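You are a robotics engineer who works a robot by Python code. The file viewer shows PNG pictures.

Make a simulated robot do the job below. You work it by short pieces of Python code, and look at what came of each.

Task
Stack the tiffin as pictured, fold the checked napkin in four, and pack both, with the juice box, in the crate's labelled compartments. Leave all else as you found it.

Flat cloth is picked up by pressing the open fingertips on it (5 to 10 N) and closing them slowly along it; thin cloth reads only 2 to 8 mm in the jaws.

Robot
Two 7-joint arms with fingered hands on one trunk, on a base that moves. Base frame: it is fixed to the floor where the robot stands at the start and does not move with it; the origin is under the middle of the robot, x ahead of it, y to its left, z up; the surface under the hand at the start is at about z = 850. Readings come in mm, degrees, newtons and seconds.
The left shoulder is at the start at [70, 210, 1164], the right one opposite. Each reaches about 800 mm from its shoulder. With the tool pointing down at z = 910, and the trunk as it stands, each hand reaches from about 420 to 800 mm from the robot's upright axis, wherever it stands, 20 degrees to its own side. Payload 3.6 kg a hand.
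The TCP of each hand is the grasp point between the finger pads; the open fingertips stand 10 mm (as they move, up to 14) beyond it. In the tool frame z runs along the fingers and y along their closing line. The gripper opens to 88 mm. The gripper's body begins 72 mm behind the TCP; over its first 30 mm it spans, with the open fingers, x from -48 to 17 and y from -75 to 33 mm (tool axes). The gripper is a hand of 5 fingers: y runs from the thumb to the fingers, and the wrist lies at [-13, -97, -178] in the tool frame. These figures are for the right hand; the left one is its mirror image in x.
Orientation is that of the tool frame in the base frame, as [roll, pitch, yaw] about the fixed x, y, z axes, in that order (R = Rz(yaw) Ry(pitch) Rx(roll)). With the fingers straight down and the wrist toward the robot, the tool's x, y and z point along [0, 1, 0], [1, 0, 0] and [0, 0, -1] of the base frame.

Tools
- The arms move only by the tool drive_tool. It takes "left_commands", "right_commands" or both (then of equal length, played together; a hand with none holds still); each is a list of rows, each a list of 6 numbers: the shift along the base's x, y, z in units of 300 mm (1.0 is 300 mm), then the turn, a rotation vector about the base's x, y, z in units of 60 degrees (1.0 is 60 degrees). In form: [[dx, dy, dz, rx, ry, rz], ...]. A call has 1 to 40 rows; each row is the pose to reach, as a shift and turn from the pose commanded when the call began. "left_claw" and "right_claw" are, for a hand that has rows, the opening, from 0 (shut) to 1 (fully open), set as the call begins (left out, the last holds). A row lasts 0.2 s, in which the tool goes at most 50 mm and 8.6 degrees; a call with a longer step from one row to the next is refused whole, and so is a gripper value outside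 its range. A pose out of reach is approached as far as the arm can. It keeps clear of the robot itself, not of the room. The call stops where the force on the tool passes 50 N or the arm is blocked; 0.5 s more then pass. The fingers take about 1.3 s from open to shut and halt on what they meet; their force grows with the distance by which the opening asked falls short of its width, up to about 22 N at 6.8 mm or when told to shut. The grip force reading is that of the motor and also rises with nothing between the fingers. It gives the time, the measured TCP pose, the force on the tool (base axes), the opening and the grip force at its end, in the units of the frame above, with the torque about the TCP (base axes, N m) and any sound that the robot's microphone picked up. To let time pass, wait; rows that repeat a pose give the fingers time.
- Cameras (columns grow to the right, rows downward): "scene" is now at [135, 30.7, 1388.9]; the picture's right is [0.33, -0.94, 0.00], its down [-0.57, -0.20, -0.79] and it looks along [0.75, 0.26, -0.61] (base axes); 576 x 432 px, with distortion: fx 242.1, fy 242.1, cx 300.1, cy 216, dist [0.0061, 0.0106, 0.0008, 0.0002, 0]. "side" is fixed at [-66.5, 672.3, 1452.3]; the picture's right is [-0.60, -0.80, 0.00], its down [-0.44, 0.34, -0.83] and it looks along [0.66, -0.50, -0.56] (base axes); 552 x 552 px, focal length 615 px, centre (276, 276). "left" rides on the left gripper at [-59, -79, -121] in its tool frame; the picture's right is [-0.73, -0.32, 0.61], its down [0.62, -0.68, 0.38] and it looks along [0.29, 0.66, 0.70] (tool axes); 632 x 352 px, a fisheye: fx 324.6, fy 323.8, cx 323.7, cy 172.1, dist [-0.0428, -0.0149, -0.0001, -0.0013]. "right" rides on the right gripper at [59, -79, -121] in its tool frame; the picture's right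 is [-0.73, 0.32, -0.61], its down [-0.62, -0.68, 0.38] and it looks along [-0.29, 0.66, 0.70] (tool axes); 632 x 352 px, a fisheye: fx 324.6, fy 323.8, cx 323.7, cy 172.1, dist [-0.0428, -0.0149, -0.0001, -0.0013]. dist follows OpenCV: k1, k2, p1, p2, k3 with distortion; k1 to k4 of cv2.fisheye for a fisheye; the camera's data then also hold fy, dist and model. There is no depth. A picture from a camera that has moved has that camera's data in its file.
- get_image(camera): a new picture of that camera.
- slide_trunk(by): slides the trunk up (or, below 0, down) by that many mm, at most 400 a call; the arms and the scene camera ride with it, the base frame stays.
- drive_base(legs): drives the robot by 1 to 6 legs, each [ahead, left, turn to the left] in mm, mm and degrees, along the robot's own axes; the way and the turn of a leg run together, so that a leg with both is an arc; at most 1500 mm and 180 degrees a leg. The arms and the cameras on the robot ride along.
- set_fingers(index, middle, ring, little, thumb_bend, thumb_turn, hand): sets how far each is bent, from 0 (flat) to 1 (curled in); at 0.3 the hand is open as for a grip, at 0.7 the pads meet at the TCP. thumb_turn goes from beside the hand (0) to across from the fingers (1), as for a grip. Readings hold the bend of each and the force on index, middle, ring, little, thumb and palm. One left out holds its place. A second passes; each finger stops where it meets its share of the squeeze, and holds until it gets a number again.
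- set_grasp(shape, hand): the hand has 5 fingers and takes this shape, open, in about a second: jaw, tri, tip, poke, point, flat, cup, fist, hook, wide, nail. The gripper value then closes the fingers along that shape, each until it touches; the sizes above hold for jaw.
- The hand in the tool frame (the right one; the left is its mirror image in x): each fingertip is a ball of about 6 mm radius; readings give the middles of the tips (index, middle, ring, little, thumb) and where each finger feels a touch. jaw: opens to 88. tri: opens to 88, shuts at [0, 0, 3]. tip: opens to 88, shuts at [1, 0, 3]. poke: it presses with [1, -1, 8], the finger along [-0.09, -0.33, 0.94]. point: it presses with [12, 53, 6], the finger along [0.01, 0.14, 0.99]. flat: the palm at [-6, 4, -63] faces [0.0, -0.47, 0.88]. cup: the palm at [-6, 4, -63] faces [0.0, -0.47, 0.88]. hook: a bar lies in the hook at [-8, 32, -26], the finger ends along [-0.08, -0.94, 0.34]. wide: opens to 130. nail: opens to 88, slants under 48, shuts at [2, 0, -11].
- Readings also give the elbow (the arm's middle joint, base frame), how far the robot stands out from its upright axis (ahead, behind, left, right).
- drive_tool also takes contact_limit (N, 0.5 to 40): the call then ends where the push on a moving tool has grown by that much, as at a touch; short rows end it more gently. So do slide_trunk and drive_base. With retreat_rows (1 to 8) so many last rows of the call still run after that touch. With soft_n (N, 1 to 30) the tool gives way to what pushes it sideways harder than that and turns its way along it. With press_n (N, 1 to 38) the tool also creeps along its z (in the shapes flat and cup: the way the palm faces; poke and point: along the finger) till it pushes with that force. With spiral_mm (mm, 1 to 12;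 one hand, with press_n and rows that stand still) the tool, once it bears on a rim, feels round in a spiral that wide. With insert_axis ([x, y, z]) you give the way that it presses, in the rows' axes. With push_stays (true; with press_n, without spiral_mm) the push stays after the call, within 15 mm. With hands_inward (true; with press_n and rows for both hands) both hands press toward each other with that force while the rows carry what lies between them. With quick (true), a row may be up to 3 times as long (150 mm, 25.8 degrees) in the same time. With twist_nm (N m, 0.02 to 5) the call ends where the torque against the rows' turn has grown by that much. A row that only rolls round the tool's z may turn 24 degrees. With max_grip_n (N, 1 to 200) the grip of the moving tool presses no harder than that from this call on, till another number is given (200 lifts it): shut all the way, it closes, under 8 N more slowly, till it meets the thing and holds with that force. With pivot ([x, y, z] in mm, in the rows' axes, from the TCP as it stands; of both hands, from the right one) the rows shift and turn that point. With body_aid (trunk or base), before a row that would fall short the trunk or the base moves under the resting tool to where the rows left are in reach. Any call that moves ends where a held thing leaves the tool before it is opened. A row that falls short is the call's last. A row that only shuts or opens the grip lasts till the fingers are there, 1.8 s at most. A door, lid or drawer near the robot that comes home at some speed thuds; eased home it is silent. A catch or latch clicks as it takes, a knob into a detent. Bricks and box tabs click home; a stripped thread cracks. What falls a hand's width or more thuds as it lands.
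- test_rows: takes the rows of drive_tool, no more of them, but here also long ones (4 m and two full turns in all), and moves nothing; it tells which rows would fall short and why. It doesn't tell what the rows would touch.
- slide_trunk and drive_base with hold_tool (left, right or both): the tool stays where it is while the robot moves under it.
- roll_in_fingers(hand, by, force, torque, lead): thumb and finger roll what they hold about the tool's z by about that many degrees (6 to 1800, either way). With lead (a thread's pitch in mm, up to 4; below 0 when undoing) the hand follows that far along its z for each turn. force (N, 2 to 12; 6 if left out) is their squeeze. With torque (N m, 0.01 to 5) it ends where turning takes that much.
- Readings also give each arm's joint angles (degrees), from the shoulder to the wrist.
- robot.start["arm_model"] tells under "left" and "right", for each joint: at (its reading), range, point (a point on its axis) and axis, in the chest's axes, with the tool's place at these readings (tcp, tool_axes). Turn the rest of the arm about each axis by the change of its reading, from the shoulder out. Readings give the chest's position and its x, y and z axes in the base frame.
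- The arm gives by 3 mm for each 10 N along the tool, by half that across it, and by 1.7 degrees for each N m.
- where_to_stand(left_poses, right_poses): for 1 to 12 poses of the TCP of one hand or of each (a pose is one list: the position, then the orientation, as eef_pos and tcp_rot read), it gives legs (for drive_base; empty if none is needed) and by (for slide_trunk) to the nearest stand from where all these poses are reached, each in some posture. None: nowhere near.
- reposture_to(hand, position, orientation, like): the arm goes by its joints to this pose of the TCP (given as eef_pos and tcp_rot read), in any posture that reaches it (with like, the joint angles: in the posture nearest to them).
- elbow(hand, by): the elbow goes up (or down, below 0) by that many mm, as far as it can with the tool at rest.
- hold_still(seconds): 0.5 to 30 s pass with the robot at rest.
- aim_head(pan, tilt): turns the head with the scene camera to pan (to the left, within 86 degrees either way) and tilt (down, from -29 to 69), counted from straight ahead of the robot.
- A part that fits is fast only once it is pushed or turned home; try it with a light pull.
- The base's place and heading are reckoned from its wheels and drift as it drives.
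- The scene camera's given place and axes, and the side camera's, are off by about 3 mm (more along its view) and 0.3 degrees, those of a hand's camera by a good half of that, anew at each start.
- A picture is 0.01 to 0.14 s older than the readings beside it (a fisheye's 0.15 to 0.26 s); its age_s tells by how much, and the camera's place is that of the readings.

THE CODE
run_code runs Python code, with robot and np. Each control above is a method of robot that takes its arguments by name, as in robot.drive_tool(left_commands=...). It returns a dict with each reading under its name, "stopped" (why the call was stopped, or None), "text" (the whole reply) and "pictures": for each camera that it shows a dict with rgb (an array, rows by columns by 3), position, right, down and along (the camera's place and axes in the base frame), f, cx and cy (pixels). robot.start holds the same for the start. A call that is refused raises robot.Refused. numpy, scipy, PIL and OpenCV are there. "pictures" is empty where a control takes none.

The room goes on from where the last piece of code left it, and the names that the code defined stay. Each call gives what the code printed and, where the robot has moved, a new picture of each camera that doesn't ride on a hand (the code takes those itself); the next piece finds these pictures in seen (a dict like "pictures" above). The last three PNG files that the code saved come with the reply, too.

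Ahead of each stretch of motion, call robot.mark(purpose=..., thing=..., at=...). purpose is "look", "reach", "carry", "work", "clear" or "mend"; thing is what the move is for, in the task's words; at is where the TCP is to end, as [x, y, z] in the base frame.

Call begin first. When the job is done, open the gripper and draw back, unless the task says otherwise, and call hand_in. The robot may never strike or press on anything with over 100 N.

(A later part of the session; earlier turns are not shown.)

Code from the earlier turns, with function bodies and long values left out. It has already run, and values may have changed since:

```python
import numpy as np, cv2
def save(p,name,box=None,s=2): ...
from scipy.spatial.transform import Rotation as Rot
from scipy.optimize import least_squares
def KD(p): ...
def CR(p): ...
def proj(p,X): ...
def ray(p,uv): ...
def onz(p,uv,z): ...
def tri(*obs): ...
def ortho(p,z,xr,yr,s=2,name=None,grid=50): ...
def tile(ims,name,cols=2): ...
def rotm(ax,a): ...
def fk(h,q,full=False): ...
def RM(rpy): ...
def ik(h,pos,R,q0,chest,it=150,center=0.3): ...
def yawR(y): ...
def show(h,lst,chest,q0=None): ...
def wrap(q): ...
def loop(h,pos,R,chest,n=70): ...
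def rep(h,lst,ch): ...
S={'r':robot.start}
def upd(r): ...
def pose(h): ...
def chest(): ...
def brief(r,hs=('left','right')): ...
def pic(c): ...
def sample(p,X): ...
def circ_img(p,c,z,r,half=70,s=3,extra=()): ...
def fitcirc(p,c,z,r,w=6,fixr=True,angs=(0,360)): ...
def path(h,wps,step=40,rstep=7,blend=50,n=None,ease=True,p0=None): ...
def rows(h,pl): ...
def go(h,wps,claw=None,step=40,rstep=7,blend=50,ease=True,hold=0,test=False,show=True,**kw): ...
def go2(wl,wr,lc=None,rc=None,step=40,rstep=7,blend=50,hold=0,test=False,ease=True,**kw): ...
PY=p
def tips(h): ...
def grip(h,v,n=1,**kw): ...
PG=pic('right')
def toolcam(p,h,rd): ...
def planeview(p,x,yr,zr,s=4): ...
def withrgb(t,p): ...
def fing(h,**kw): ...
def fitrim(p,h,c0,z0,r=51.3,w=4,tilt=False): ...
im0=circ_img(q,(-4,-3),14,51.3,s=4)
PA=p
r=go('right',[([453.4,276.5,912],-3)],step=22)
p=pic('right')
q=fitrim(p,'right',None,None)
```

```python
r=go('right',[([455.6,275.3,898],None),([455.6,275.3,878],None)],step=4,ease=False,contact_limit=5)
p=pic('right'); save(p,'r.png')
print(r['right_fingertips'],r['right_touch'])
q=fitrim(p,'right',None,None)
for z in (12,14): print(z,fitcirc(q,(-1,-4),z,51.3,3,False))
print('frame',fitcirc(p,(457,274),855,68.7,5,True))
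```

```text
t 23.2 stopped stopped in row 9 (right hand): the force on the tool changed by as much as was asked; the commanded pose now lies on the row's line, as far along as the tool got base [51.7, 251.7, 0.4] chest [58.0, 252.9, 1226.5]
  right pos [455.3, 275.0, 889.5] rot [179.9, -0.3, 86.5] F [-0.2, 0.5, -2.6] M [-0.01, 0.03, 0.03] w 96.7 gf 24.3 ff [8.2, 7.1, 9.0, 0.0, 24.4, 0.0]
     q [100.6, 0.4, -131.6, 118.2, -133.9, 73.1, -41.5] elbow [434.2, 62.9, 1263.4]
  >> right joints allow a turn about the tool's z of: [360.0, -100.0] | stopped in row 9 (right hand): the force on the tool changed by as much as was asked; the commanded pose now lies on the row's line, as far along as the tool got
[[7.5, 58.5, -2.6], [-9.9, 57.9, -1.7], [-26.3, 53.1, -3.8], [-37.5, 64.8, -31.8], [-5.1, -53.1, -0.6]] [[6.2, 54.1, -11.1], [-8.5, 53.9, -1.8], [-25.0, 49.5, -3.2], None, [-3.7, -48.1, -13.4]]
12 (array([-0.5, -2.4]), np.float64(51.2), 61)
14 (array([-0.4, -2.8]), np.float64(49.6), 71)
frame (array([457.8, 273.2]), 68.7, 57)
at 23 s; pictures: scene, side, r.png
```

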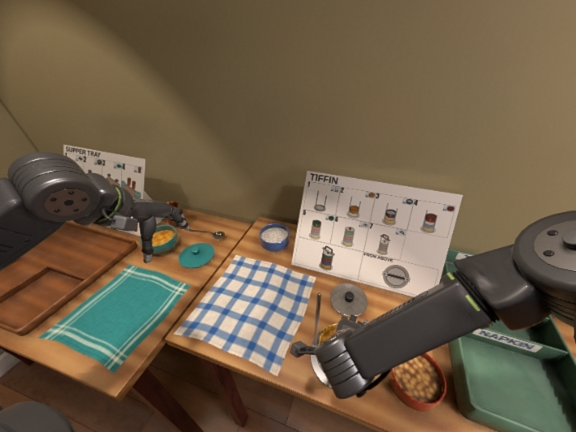

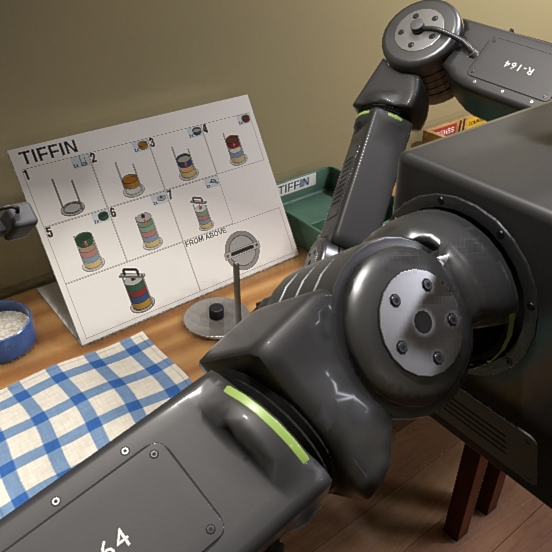

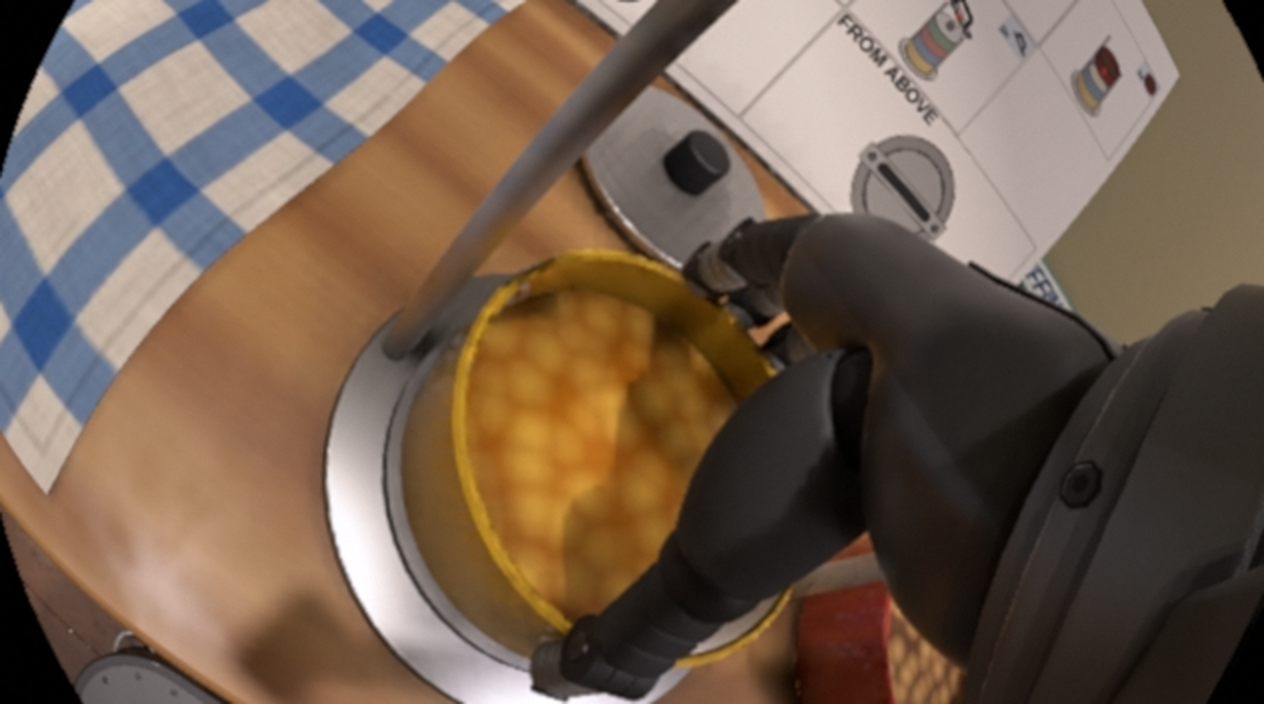

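```python
r=go('right',[([455.3,275.0,886.3],None)],step=4,ease=False,hold=1)
if r['right_contact_force'][2]>-1.2:
    robot.mark(purpose='clear',thing='yellow tin',at=[455,277,1090])
    r=grip('right',1.0)
    r=go('right',[([454,277,925],None)],step=20)
    p=pic('right'); save(p,'r.png')
    for z in (897,899,901): print(z,fitcirc(p,(458,274),z,51.3,4,False))
    print('frame',fitcirc(p,(457,274),855,68.7,5,True))
```

```text
t 23.7 stopped None base [51.7, 251.7, 0.4] chest [57.5, 252.6, 1226.3]
  right pos [455.4, 275.3, 887.7] rot [179.6, -0.2, 86.6] F [-0.9, -0.2, 1.9] M [0.02, -0.17, -0.03] w 96.8 gf 24.2 ff [8.3, 7.1, 8.9, 0.0, 24.8, 0.0]
     q [100.3, 0.3, -131.8, 118.0, -134.3, 73.1, -41.2] elbow [432.9, 63.3, 1263.0]
  >> right joints allow a turn about the tool's z of: [360.0, -100.0]
t 24.5 stopped None base [51.7, 251.7, 0.4] chest [57.6, 253.1, 1226.2]
  right pos [454.7, 274.5, 885.2] rot [179.6, -0.1, 86.6] F [-0.9, 0.1, 0.3] M [-0.03, 0.04, -0.01] w 109.7 gf 0.1 ff [0.0, 0.0, 0.0, 0.1, 0.6, 0.0]
     q [100.1, 0.2, -132.0, 117.7, -134.4, 73.1, -41.2] elbow [431.6, 62.4, 1261.2]
  >> right joints allow a turn about the tool's z of: [360.0, -100.0]
  tips [[7.0, 61.3, -5.2], [-10.6, 60.7, -3.3], [-26.9, 55.1, -4.0], [-38.8, 65.0, -32.4], [-5.4, -56.5, -3.0]] bend [0.22, 0.23, 0.26, 0.0, 0.0, 1.0]
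{'right_touch': [None, None, None, None, [-3.6, -48.0, -15.4]]}
t 26.0 stopped None base [51.7, 251.7, 0.4] chest [57.5, 253.0, 1226.2]
  right pos [454.5, 278.2, 923.5] rot [179.7, -0.2, 86.6] F [0.0, -0.1, -0.8] M [-0.01, -0.06, -0.02] w 128.7 gf 0.1 ff [0.1, 0.0, 0.0, 0.0, 0.0, 0.1]
     q [105.1, 1.9, -128.0, 121.0, -129.3, 73.8, -43.8] elbow [427.8, 57.1, 1288.6]
  >> right joints allow a turn about the tool's z of: [360.0, -100.0]
897 (array([459.3, 272.6]), np.float64(51.9), 66)
899 (array([458.2, 273.4]), np.float64(51.3), 71)
901 (array([457. , 273.9]), np.float64(50.8), 68)
frame (array([458.1, 273.3]), 68.7, 48)
at 26 s; pictures: scene, side, r.png
```

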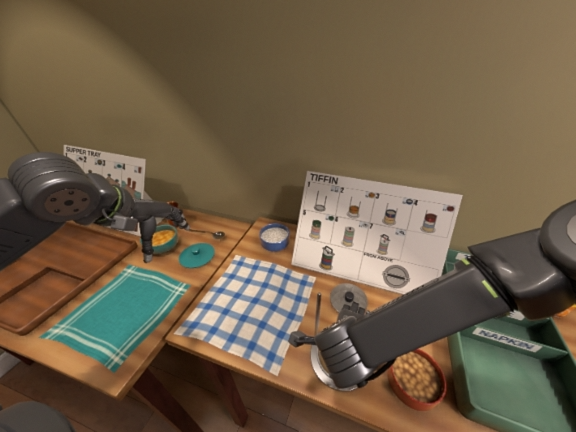

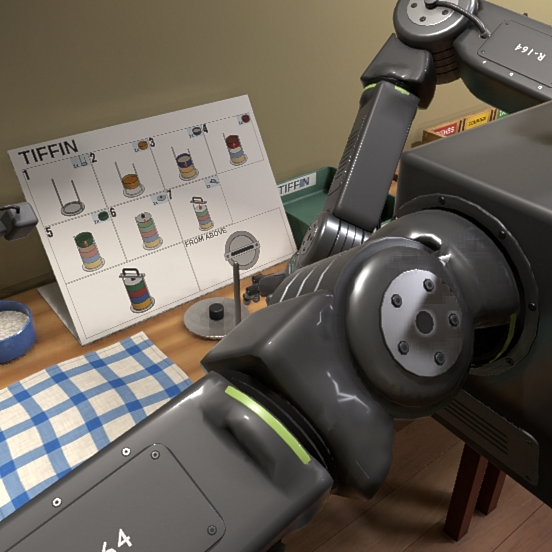

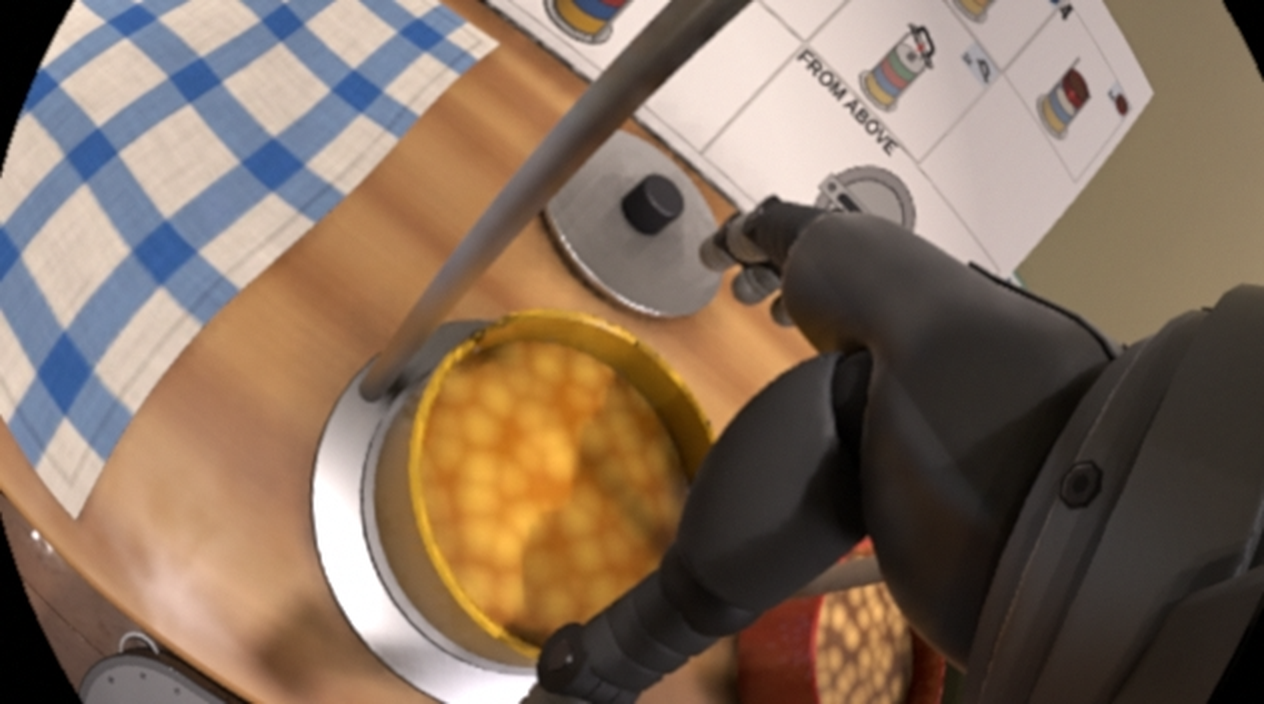

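```python
WL=[([700,585,1040],3),([752,570,945],5)]
WR=[([454.5,277,1090],-3),([465,75,1090],0),([465,75,1010],0)]
go2(WL,WR,test=True)
go('left',WL+[([752,570,881],5),([745,570,950],5),([620,520,1090],0),([453,271,1104],-4)],test=True)
pl=path('left',WL+[([752,570,881],5),([745,570,950],5),([620,520,1090],0),([453,271,1104],-4),([453,271,925],-4)],step=48); print(len(pl))
print(robot.test_rows(left_commands=rows('left',pl))['text'])
```

```text
left hand would fall short: row 12, 13, 14 (row 12: joint 1, 2 at its end (1 is at the shoulder); short by 19.0 mm and 0.0 degrees; another posture of the arm reaches the last pose; with body_aid the robot looks for a place from which the rows are in reach)
left fingertips at the last pose, as now bent (base frame): [[800.0, 569.0, 944.0], [800.0, 583.0, 943.0], [799.0, 597.0, 946.0], [796.0, 610.0, 962.0], [701.0, 565.0, 945.0]]
right fingertips at the last pose, as now bent (base frame): [[535.0, 80.0, 1023.0], [535.0, 64.0, 1022.0], [535.0, 51.0, 1025.0], [531.0, 35.0, 1044.0], [393.0, 74.0, 1024.0]]
left hand would fall short: row 10, 11, 12, 13, 14, 15, 27, 28 (row 10: joint 1, 2 at its end (1 is at the shoulder); short by 15.0 mm and 0.0 degrees; the last pose is in reach with the trunk moved by -50.0 mm; with body_aid the robot looks for a place from which the rows are in reach)
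left fingertips at the last pose, as now bent (base frame): [[501.0, 262.0, 1103.0], [503.0, 276.0, 1102.0], [504.0, 290.0, 1105.0], [502.0, 303.0, 1121.0], [402.0, 274.0, 1104.0]]
27
left hand would fall short: row 9, 10, 11, 12, 22, 23, 24, 25, 26, 27 (row 9: joint 1, 2 at its end (1 is at the shoulder); short by 46.0 mm and 1.0 degrees; the last pose is in reach with the trunk moved by -250.0 mm; with body_aid the robot looks for a place from which the rows are in reach)
left fingertips at the last pose, as now bent (base frame): [[501.0, 262.0, 924.0], [503.0, 276.0, 923.0], [504.0, 290.0, 926.0], [502.0, 303.0, 942.0], [402.0, 274.0, 925.0]]
at 26 s; pictures: scene, side
```

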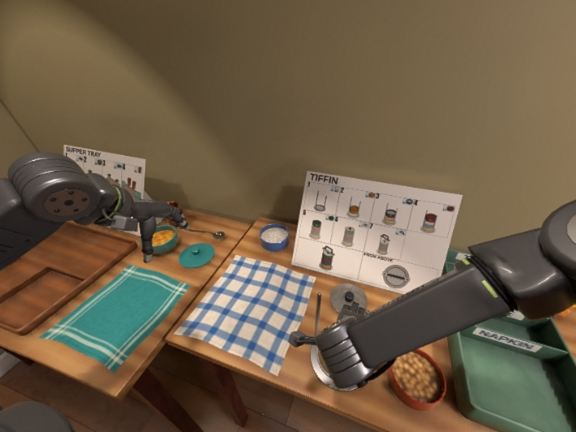

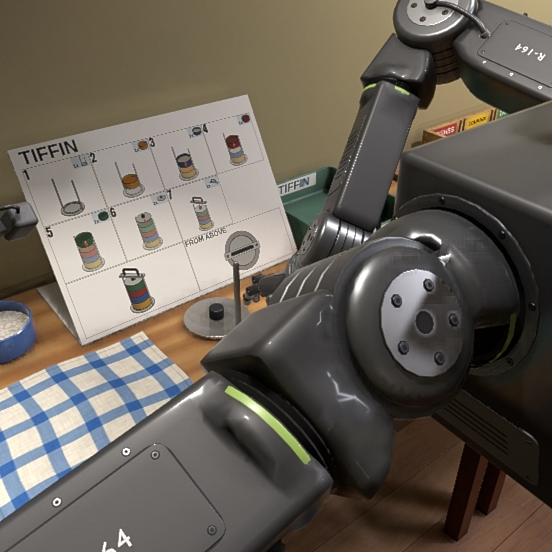

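```python
ch=chest(); q0=np.array(S['r']['left_joint angles'])
tg=[715,580,1030]
o=[a for a in loop('left',tg,yawR(4),ch) if a[0]>5]
for a in o[::2]: print(round(a[0]),a[1].round(0),a[2].round(0))
def jpath(h,q0,q1,n=11):
    ch=chest(); Z=rotm([0,0,1],np.radians(ch[3]))
    for s in np.linspace(0,1,n):
        T,R,pts,_=fk(h,np.array(q0)*(1-s)+np.array(q1)*s,True); T=Z@T+ch[:3]; R=Z@R
        print(f'{s:.1f}',T.round(0),'z',R[:,2].round(2),'y',R[:,1].round(2),'elbow',(Z@pts[3]+ch[:3]).round(0))
```

```text
8 [ 63.  43. -46.  75.  49. -73.  24.] [ 343.  658. 1136.]
15 [ 72.  48. -64.  75.  58. -66.  29.] [ 341.  673. 1170.]
22 [ 83.  50. -82.  75.  66. -59.  34.] [ 340.  680. 1204.]
29 [  94.   50. -100.   75.   73.  -52.   37.] [ 342.  679. 1238.]
29 [ 105.   47. -118.   75.   81.  -45.   39.] [ 345.  672. 1271.]
11 [ 114.   43. -136.   75.   91.  -36.   40.] [ 350.  656. 1304.]
8 [111. -15. 129.  75. -84. -43. -65.] [ 413.  406. 1316.]
8 [  62.   43.  -46.   75. -131.   73. -156.] [ 343.  657. 1135.]
15 [ 72.  48. -63.  75.  57. -66.  29.] [ 341.  673. 1169.]
22 [ 82.  50. -81.  75.  65. -59.  33.] [ 340.  680. 1203.]
29 [  93.   50. -100.   75.   73.  -52.   37.] [ 342.  679. 1236.]
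29 [ 104.   47. -118.   75.   81.  -45.   39.] [ 345.  672. 1270.]
12 [ 113.   43. -135.   75.   91.  -37.   40.] [ 350.  656. 1303.]
at 26 s; pictures: none, as the robot has not moved
```

```python
jpath('left',q0,[94,50,-100,75,73,-52,37])
print()
jpath('left',q0,[72,48,-64,75,58,-66,29])
```

```text
0.0 [ 438.  650. 1114.] z [ 0.  0. -1.] y [1.   0.01 0.  ] elbow [  93.  763. 1171.]
0.1 [ 460.  650. 1090.] z [ 0.   -0.14 -0.99] y [ 1.    0.05 -0.01] elbow [ 106.  759. 1148.]
0.2 [ 486.  640. 1066.] z [-0.   -0.26 -0.97] y [ 1.    0.08 -0.02] elbow [ 125.  753. 1127.]
0.3 [ 515.  621. 1043.] z [-0.02 -0.35 -0.94] y [ 1.    0.07 -0.05] elbow [ 151.  746. 1112.]
0.4 [ 546.  595. 1023.] z [-0.04 -0.41 -0.91] y [ 1.    0.06 -0.07] elbow [ 183.  738. 1104.]
0.5 [ 576.  566. 1008.] z [-0.07 -0.44 -0.9 ] y [ 1.    0.03 -0.09] elbow [ 217.  729. 1104.]
0.6 [605. 541. 997.] z [-0.09 -0.42 -0.9 ] y [ 0.99  0.   -0.1 ] elbow [ 251.  719. 1114.]
0.7 [633. 524. 991.] z [-0.1  -0.37 -0.92] y [ 0.99 -0.01 -0.11] elbow [ 283.  708. 1133.]
0.8 [660. 523. 992.] z [-0.09 -0.28 -0.96] y [ 1.   -0.01 -0.09] elbow [ 310.  698. 1161.]
0.9 [ 689.  542. 1004.] z [-0.05 -0.16 -0.99] y [ 1.    0.02 -0.06] elbow [ 330.  689. 1197.]
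1.0 [ 716.  582. 1033.] z [ 0.01 -0.   -1.  ] y [1.   0.08 0.01] elbow [ 341.  680. 1238.]

0.0 [ 438.  650. 1114.] z [ 0.  0. -1.] y [1.   0.01 0.  ] elbow [  93.  763. 1171.]
0.1 [ 457.  664. 1096.] z [ 0.01 -0.09 -1.  ] y [1.   0.08 0.01] elbow [ 101.  759. 1149.]
0.2 [ 479.  671. 1075.] z [ 0.02 -0.18 -0.98] y [ 0.99  0.13 -0.  ] elbow [ 116.  754. 1129.]
0.3 [ 504.  668. 1054.] z [ 0.02 -0.25 -0.97] y [ 0.99  0.15 -0.02] elbow [ 136.  747. 1111.]
0.4 [ 533.  658. 1033.] z [ 0.01 -0.3  -0.95] y [ 0.99  0.16 -0.04] elbow [ 162.  739. 1098.]
0.5 [ 564.  641. 1016.] z [-0.01 -0.33 -0.95] y [ 0.99  0.15 -0.06] elbow [ 192.  730. 1092.]
0.6 [ 595.  621. 1004.] z [-0.02 -0.32 -0.95] y [ 0.99  0.13 -0.07] elbow [ 224.  720. 1092.]
0.7 [626. 601. 998.] z [-0.04 -0.29 -0.96] y [ 0.99  0.1  -0.07] elbow [ 257.  709. 1100.]
0.8 [656. 585. 999.] z [-0.04 -0.22 -0.97] y [ 0.99  0.08 -0.06] elbow [ 288.  698. 1116.]
0.9 [ 686.  578. 1009.] z [-0.03 -0.13 -0.99] y [ 1.    0.07 -0.04] elbow [ 316.  686. 1140.]
1.0 [ 714.  583. 1029.] z [-0.  0. -1.] y [ 1.    0.07 -0.  ] elbow [ 340.  674. 1170.]
at 26 s; pictures: none, as the robot has not moved
```

```python
robot.mark(purpose='clear',thing='yellow tin',at=[465,75,1030])
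go('right',[([454.5,276,1095],-3),([465,90,1095],0),([465,75,1030],0)],blend=35)
PR=pic('right')
robot.mark(purpose='reach',thing='blue tin',at=[751,569,881])
upd(robot.set_grasp(shape='wide',hand='left'))
brief(robot.reposture_to(hand='left',position=[715,580,1030],orientation=[180,0,94],like=[76,49,-70,75,60,-63,31]),('left',))
p=pic('left'); save(p,'l.png'); save(PR,'r.png')
print('blue',fitcirc(p,(758,574),893.5,51.3,5,False))
print('red',fitcirc(PR,(467,117),893.5,51.3,5,False))
WL=[([748,571,960],5),([751,571,881],5),([745,570,950],5),([620,520,1095],0),([453,271,1104],-4),([453,271,925],-4)]
go('left',WL,test=True)
```

```text
t 29.0 stopped None base [51.7, 251.8, 0.4] chest [56.2, 251.5, 1223.9]
  right pos [463.4, 73.6, 1033.6] rot [-180.0, -0.2, 90.0] F [0.2, 0.0, 0.2] M [0.01, -0.03, 0.0] w 128.8 gf 0.0 ff [0.0, 0.0, 0.0, 0.0, 0.0, 0.1]
     q [124.9, 57.2, -131.1, 144.1, -127.6, 67.5, -84.5] elbow [289.9, -202.9, 1314.5]
  >> right joints allow a turn about the tool's z of: [120.0, -50.0]
t 33.9 stopped None base [51.7, 251.7, 0.4] chest [58.9, 250.8, 1228.0]
  left pos [715.1, 578.4, 1029.6] rot [-179.9, 0.2, 94.1] F [0.3, -0.2, 0.1] M [-0.01, -0.02, 0.04] w 129.7 gf 0.1 ff [0.0, 0.0, 0.0, 0.1, 0.0, 0.0]
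     q [76.0, 49.4, -70.5, 76.0, 60.7, -63.7, 31.6] elbow [338.5, 677.8, 1185.6]
blue (array([756.8, 573.7]), np.float64(51.4), 58)
red (array([462.2, 116.8]), np.float64(49.8), 78)
every row is in reach
left fingertips at the last pose, as now bent (base frame): [[522.0, 263.0, 938.0], [524.0, 276.0, 937.0], [525.0, 290.0, 940.0], [520.0, 306.0, 957.0], [382.0, 278.0, 938.0]]
at 34 s; pictures: scene, side, l.png, r.png
```

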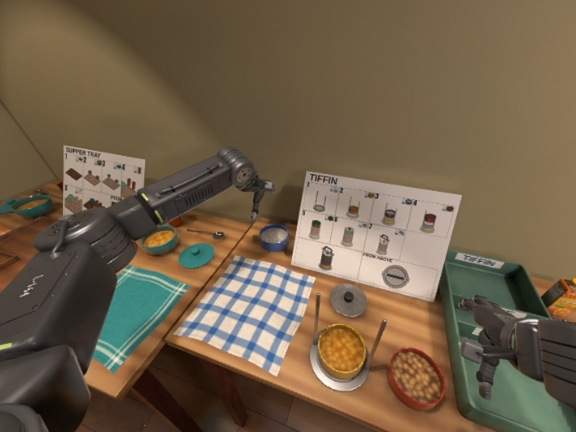

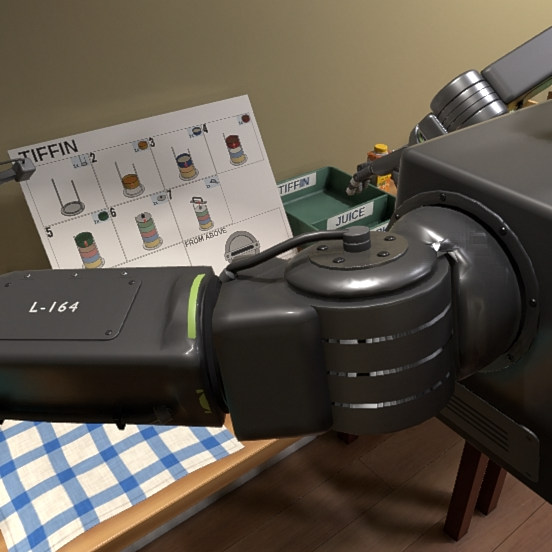

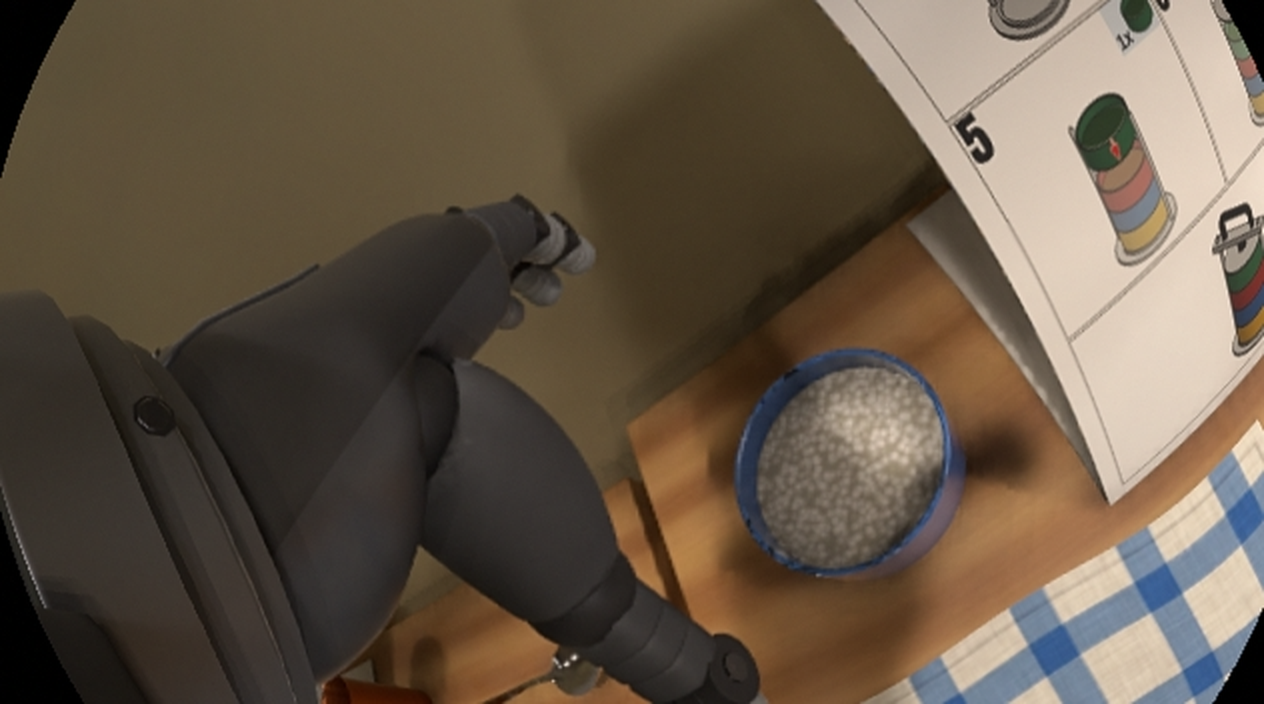

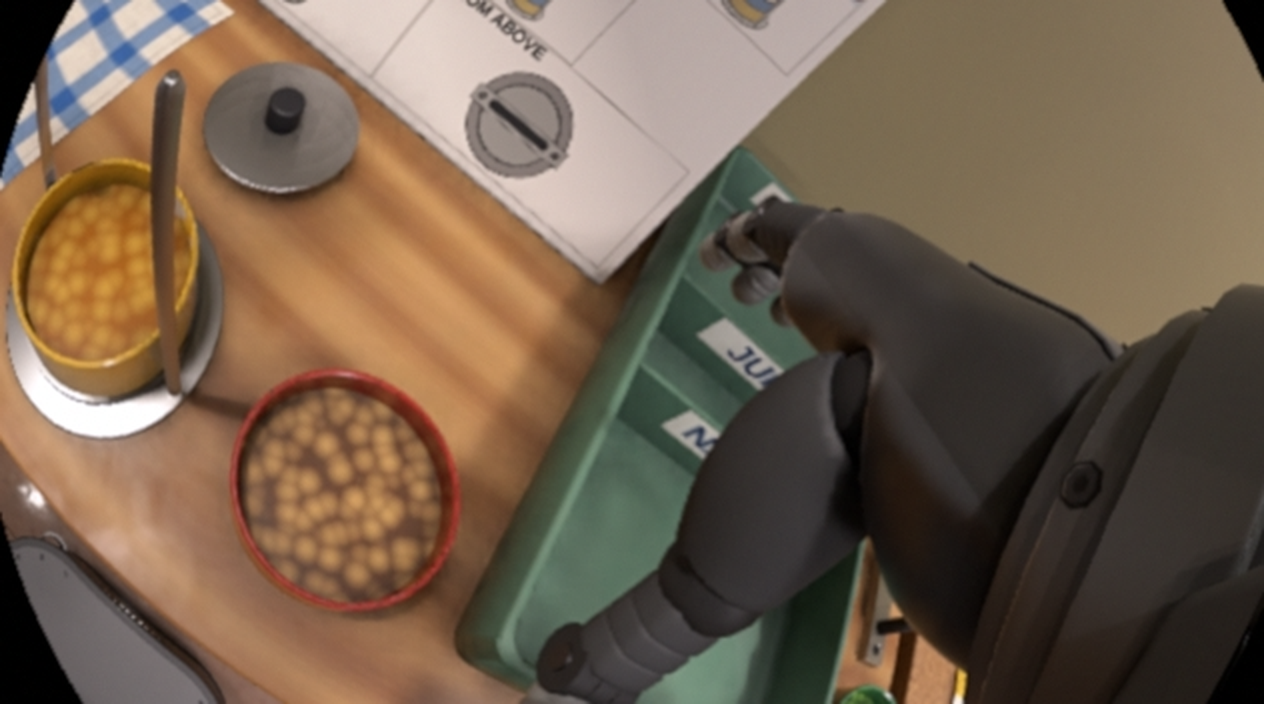

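```python
go('left',[([750,570.5,945],5),([751,570.3,881],5)],step=28,blend=30)
p=pic('left'); q=fitrim(p,'left',None,None)
print(fitcirc(q,(3,-6),12.5,51.3,5,False))
f=S['r']['left_finger forces']
if max(f)<3:
    r=fing('left',index=0.5,middle=0.5,ring=0.5,thumb_bend=0.55)
p=pic('left'); save(p,'l.png'); q=fitrim(p,'left',None,None)
print(fitcirc(q,(3,-4),12.5,51.3,4,False))
```

```text
t 36.0 stopped None base [51.7, 251.7, 0.4] chest [58.1, 249.7, 1223.8]
  left pos [752.8, 572.2, 880.1] rot [180.0, -0.3, 94.8] F [0.3, 0.0, -0.1] M [0.0, -0.03, -0.01] w 129.7 gf 0.0 ff [0.0, 0.0, 0.0, 0.0, 0.1, 0.0]
     q [66.4, 35.6, -75.0, 51.2, 58.0, -44.4, 27.3] elbow [367.1, 618.9, 1123.9]
  >> left joints allow a turn about the tool's z of: [30.0, -60.0]
(array([ 1.8, -0.3]), np.float64(50.0), 69)
t 37.2 stopped None base [51.7, 251.7, 0.4] chest [57.6, 249.4, 1223.8]
  left pos [752.3, 572.2, 882.1] rot [179.8, -0.3, 94.9] F [-1.1, -1.2, 2.3] M [0.04, -0.14, 0.0] w 98.8 gf 27.4 ff [11.2, 8.7, 8.1, 0.0, 28.2, 0.0]
     q [66.4, 35.6, -75.0, 51.3, 57.7, -44.4, 27.5] elbow [367.1, 618.9, 1123.9]
  tips [[-7.3, 61.4, -4.4], [9.9, 58.8, -2.5], [24.8, 53.4, -4.2], [37.7, 65.3, -30.4], [12.2, -52.4, -2.0]] bend [0.23, 0.24, 0.28, 0.0, 0.0, 1.0] touch [[-8.4, 56.5, -12.4], [9.7, 56.1, -3.1], [23.8, 51.6, -4.2], None, [10.0, -46.2, -12.9]]
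(array([ 2. , -3.8]), np.float64(50.7), 60)
at 37 s; pictures: scene, side, l.png
```

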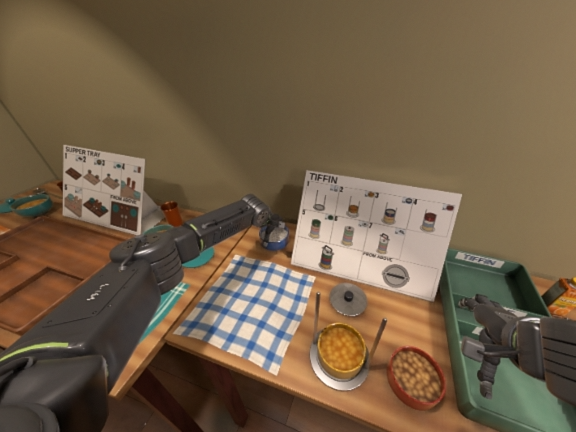

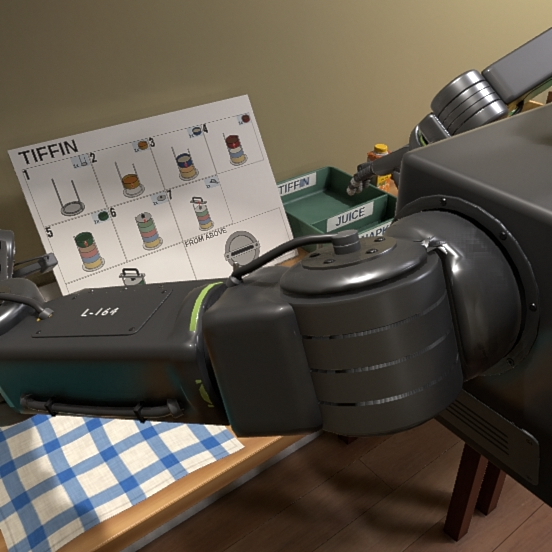

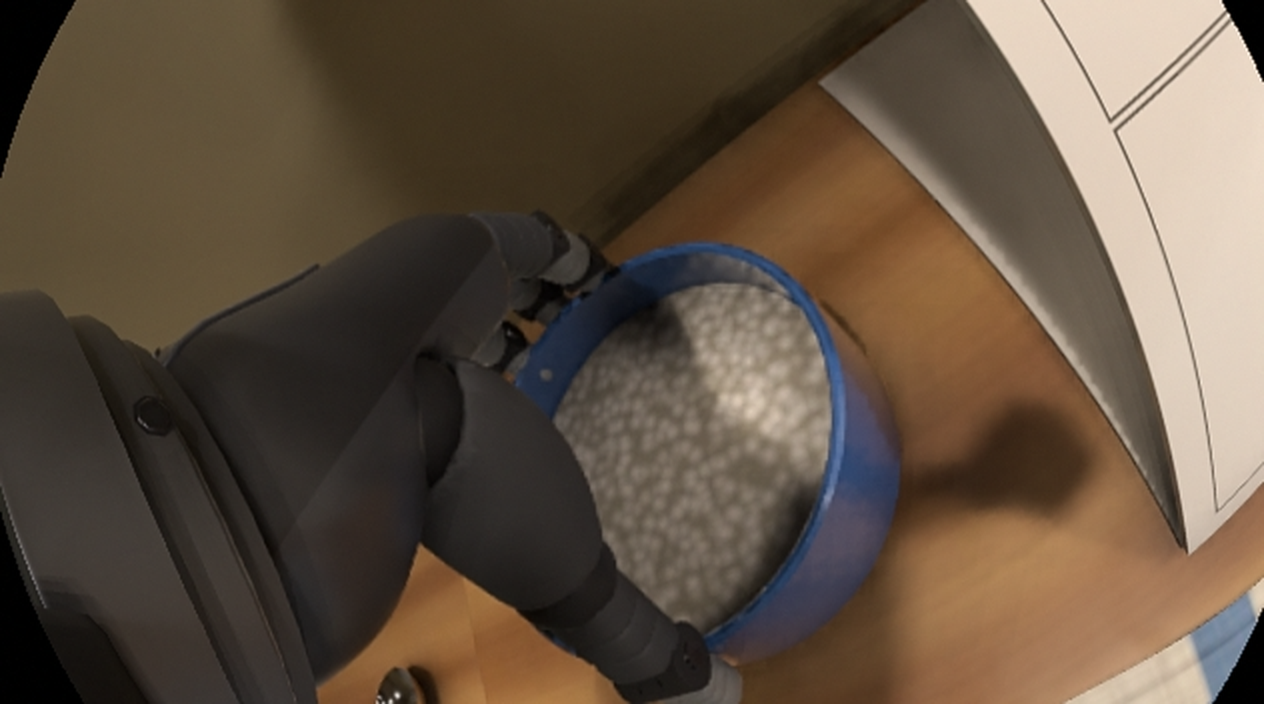

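```python
robot.mark(purpose='carry',thing='blue tin',at=[453,272,926])
r=go('left',[([748,572,925],None)],step=20)
print(r['left_fingertips'],r['left_touch'])
p=pic('left'); q=fitrim(p,'left',None,None); c=fitcirc(q,(2,-4),12,51.3,4,False); print(c)
if r['left_grip_force']>20 and abs(r['left_fingertips'][4][0]-12.2)<4 and np.hypot(c[0][0]-2,c[0][1]+4)<4:
    r=go('left',[([640,545,1060],0),([540,400,1108],-2),([453,273,1106],-4)],step=32,blend=70)
    print(r['left_fingertips'],r['left_touch'])
    p=pic('left'); q=fitrim(p,'left',None,None); print(fitcirc(q,(2,-4),12,51.3,4,False))
    print('yel',fitcirc(p,(457,274),899,51.3,5,True),'frame',fitcirc(p,(457,274),855,68.7,5,True))
save(p,'l.png'); PA=p
```

```text
t 38.9 stopped None base [51.7, 251.7, 0.4] chest [58.5, 250.9, 1224.0]
  left pos [746.8, 572.5, 925.1] rot [-179.9, -0.1, 94.8] F [0.4, -0.2, -2.4] M [0.01, 0.0, 0.01] w 97.9 gf 26.6 ff [10.5, 7.9, 8.0, 0.0, 26.7, 0.0]
     q [69.1, 39.8, -73.7, 59.7, 57.1, -50.7, 29.9] elbow [362.8, 633.9, 1140.5]
  >> left joints allow a turn about the tool's z of: [40.0, -70.0]
[[-6.6, 59.5, -4.8], [9.9, 58.8, -2.5], [25.3, 53.2, -4.1], [37.7, 65.3, -30.4], [11.1, -51.4, -1.4]] [[-8.0, 56.0, -11.6], [9.6, 56.1, -3.9], [24.0, 49.6, -4.1], None, [9.4, -45.8, -13.4]]
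(array([ 2.1, -5. ]), np.float64(51.3), 69)
t 43.2 stopped None base [51.7, 251.8, 0.4] chest [59.1, 249.3, 1225.8]
  left pos [452.2, 270.1, 1105.9] rot [179.8, -0.3, 86.1] F [0.1, -0.9, -1.3] M [0.05, 0.0, 0.04] w 97.5 gf 25.7 ff [9.2, 8.3, 7.8, 0.1, 25.5, 0.0]
     q [131.2, 22.0, -114.0, 132.9, 76.0, -68.9, 109.0] elbow [355.7, 553.1, 1407.9]
  >> left joints allow a turn about the tool's z of: [160.0, -90.0]
[[-7.8, 59.9, -4.8], [9.9, 58.8, -2.5], [25.7, 53.2, -3.3], [37.7, 65.3, -30.4], [10.4, -51.6, -1.8]] [[-8.1, 56.4, -9.9], [8.9, 56.0, -2.8], [24.0, 50.4, -3.0], None, [8.4, -45.5, -12.8]]
(array([ 2. , -2.8]), np.float64(50.0), 60)
yel (array([459.1, 275.6]), 51.3, 45) frame (array([456.5, 274.1]), 68.7, 64)
at 43 s; pictures: scene, side, l.png
```

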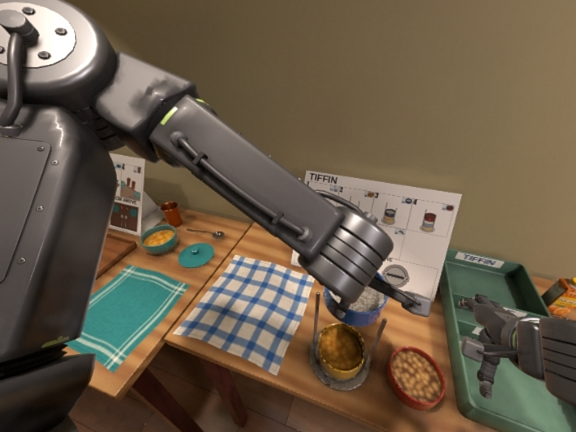

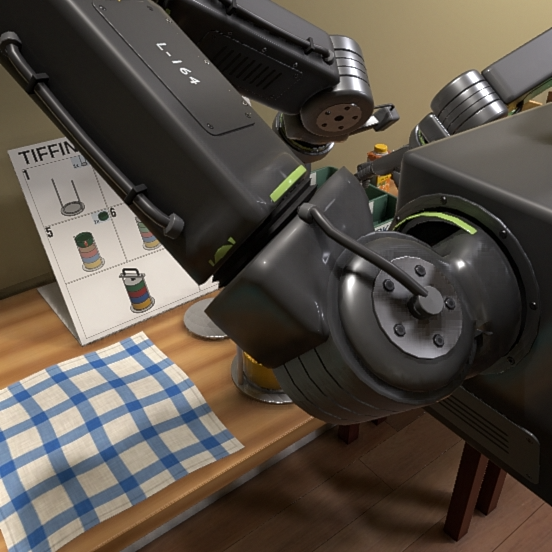

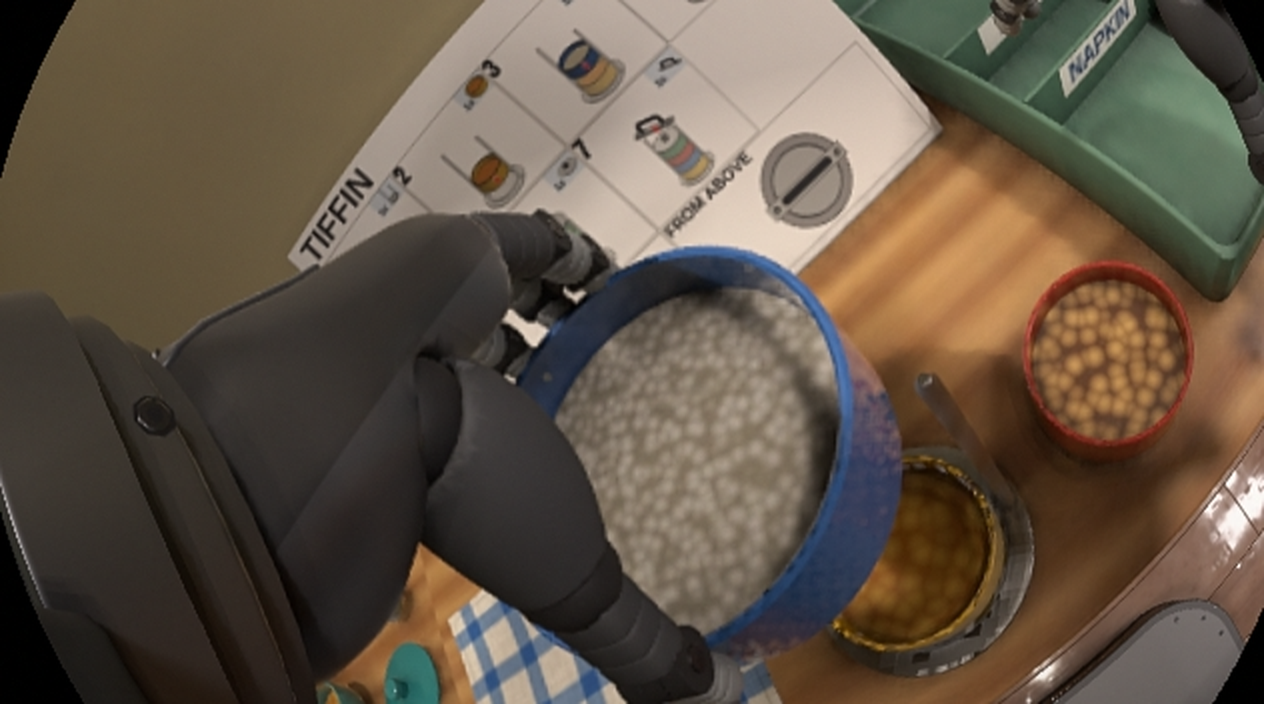

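```python
def tin_pts(x,cam,parts):
    Rt=Rot.from_rotvec(np.radians([x[3],x[4],0])).as_matrix(); a0=np.arctan2(cam[1]-x[1],cam[0]-x[0]); out=[]
    for (r,h,lo,hi) in parts:
        a=a0+np.radians(np.arange(lo,hi,3.)); L=np.c_[r*np.cos(a),r*np.sin(a),np.full(len(a),h)]
        T=np.c_[-np.sin(a),np.cos(a),0*a]
        out.append((L@Rt.T+x[:3],T@Rt.T))
    return np.vstack([o[0] for o in out]),np.vstack([o[1] for o in out])
RO,RI,RB,HB=51.3,48.8,50.0,-40.
def fit_tin(p,x0,parts=None,fix=(),ws=(8,4,2.5,2),draw=False,mask=None):
    parts=parts or [(RO,0,75,285),(RI,0,-70,70),(RB,HB,-45,45)]
    x=np.array(x0,float); im=cv2.GaussianBlur(p['rgb'].astype(np.float32),(0,0),0.6); free=[i for i in range(5) if i not in fix]
    for w in ws:
        X,T=tin_pts(x,p['position'],parts); uv=proj(p,X); t=proj(p,X+T*0.1)-uv; t/=np.linalg.norm(t,axis=1)[:,None]; n=np.c_[-t[:,1],t[:,0]]
        d=np.arange(-w,w+.01,0.25); U=(uv[:,None,:]+n[:,None,:]*d[None,:,None]).astype(np.float32)
        v=cv2.remap(im,U[...,0],U[...,1],cv2.INTER_CUBIC); g=np.linalg.norm(np.gradient(v,axis=1),axis=2); k=g.argmax(1)
        good=(k>0)&(k<len(d)-1)&(g.max(1)>1.5)&(uv[:,0]>2)&(uv[:,0]<im.shape[1]-3)&(uv[:,1]>2)&(uv[:,1]<im.shape[0]-3)
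        if mask is not None: good&=~mask[np.clip(uv[:,1].astype(int),0,im.shape[0]-1),np.clip(uv[:,0].astype(int),0,im.shape[1]-1)]
        tgt=uv+n*d[k][:,None]; xc=x.copy(); cam0=p['position']-xc[:3]
        def f(y):
            z=xc.copy(); z[free]=y; return (((proj(p,tin_pts(z,cam0+z[:3],parts)[0])-tgt)*n).sum(1))[good]
        s=least_squares(f,x[free],loss='cauchy',f_scale=0.6); x[free]=s.x
    if draw:
        sc=4; lo=np.maximum(uv.min(0)-25,0).astype(int); hi=(uv.max(0)+25).astype(int)
        I=cv2.resize(p['rgb'][lo[1]:hi[1],lo[0]:hi[0]],None,fx=sc,fy=sc,interpolation=cv2.INTER_CUBIC).copy()
        uv=proj(p,tin_pts(x,p['position'],parts)[0])
        for u,gd in zip(uv,good): cv2.circle(I,tuple(((u-lo+0.5)*sc-0.5).round().astype(int).tolist()),1,(0,255,255) if gd else (255,0,255),-1)
        return x.round(1),int((abs(s.fun)<0.7).sum()),I
    return x.round(1),int((abs(s.fun)<0.7).sum())
MR=np.zeros((352,632),np.uint8); cv2.fillPoly(MR,[np.array([(262,352),(262,318),(285,308),(330,280),(340,235),(372,195),(372,170),(338,135),(375,100),(632,100),(632,352),(340,352)])],1); MR=MR>0
ML=np.zeros((352,632),np.uint8); cv2.fillPoly(ML,[np.array([(378,352),(378,330),(350,310),(312,280),(298,230),(260,190),(275,160),(312,130),(280,98),(0,98),(0,352)])],1); ML=ML>0
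MK={'left':ML,'right':MR}
ims=[]
for rb,hb in [(51,-38),(50,-40),(48,-43.5)]:
    print(rb,hb,fit_tin(PY,[601,113,893.5,0,0],[(RO,0,75,285),(RI,0,-70,70),(rb,hb,-45,45)],mask=MR))
x,n,I=fit_tin(PY,[601,113,893.5,0,0],draw=True,mask=MR); ims.append(I)
x,n,I=fit_tin(PA,[457,272,1117.5,1,0],draw=True,mask=ML); print(x,n); ims.append(I)
tile(ims,'a.png')
```

```text
51 -38 (array([ 5.992e+02,  1.135e+02,  8.953e+02, -4.000e-01,  4.000e-01]), 97)
50 -40 (array([ 5.986e+02,  1.136e+02,  8.964e+02, -4.000e-01,  1.000e+00]), 85)
48 -43.5 (array([5.966e+02, 1.137e+02, 8.989e+02, 1.300e+00, 8.000e-01]), 87)
[4.5560e+02 2.7080e+02 1.1163e+03 1.3000e+00 1.0000e+00] 74
at 43 s; pictures: none, as the robot has not moved
```

```python
np.set_printoptions(suppress=True,precision=2,linewidth=160)
for hb in (-36,-38,-39,-40,-41,-42):
    print(hb,fit_tin(PY,[601,113,893.5,0,0],[(RO,0,75,285),(RI,0,-70,70),(51.3,hb,-45,45)],mask=MR), fit_tin(PG,[599,113,893.5,0,0],[(RO,0,75,285),(RI,0,-70,70),(51.3,hb,-45,45)],mask=MR))
tile(ims,'a2.png')
```

```text
-36 (array([598.9, 113.6, 895.8,  -0.2,   0.6]), 97) (array([598. , 114.7, 893.5,   0.5,  -0.1]), 64)
-38 (array([599.3, 113.4, 894.9,  -0.4,   0.1]), 93) (array([598.3, 114.6, 893.4,  -0. ,  -0.5]), 70)
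-39 (array([599.5, 113.4, 894.5,  -0.9,  -0.1]), 100) (array([598.5, 114.5, 893.2,  -0.3,  -0.8]), 60)
-40 (array([599.6, 113.4, 894.3,  -0.9,  -0.3]), 96) (array([598.7, 114.4, 893.2,  -0.5,  -1.1]), 58)
-41 (array([599.6, 113.4, 894.2,  -1.1,  -0.3]), 95) (array([598.9, 114.3, 892.9,  -0.7,  -1.4]), 48)
-42 (array([599.8, 113.2, 893.7,  -1.1,  -0.8]), 92) (array([599. , 114.2, 893. ,  -1. ,  -1.6]), 46)
at 43 s; pictures: none, as the robot has not moved
```

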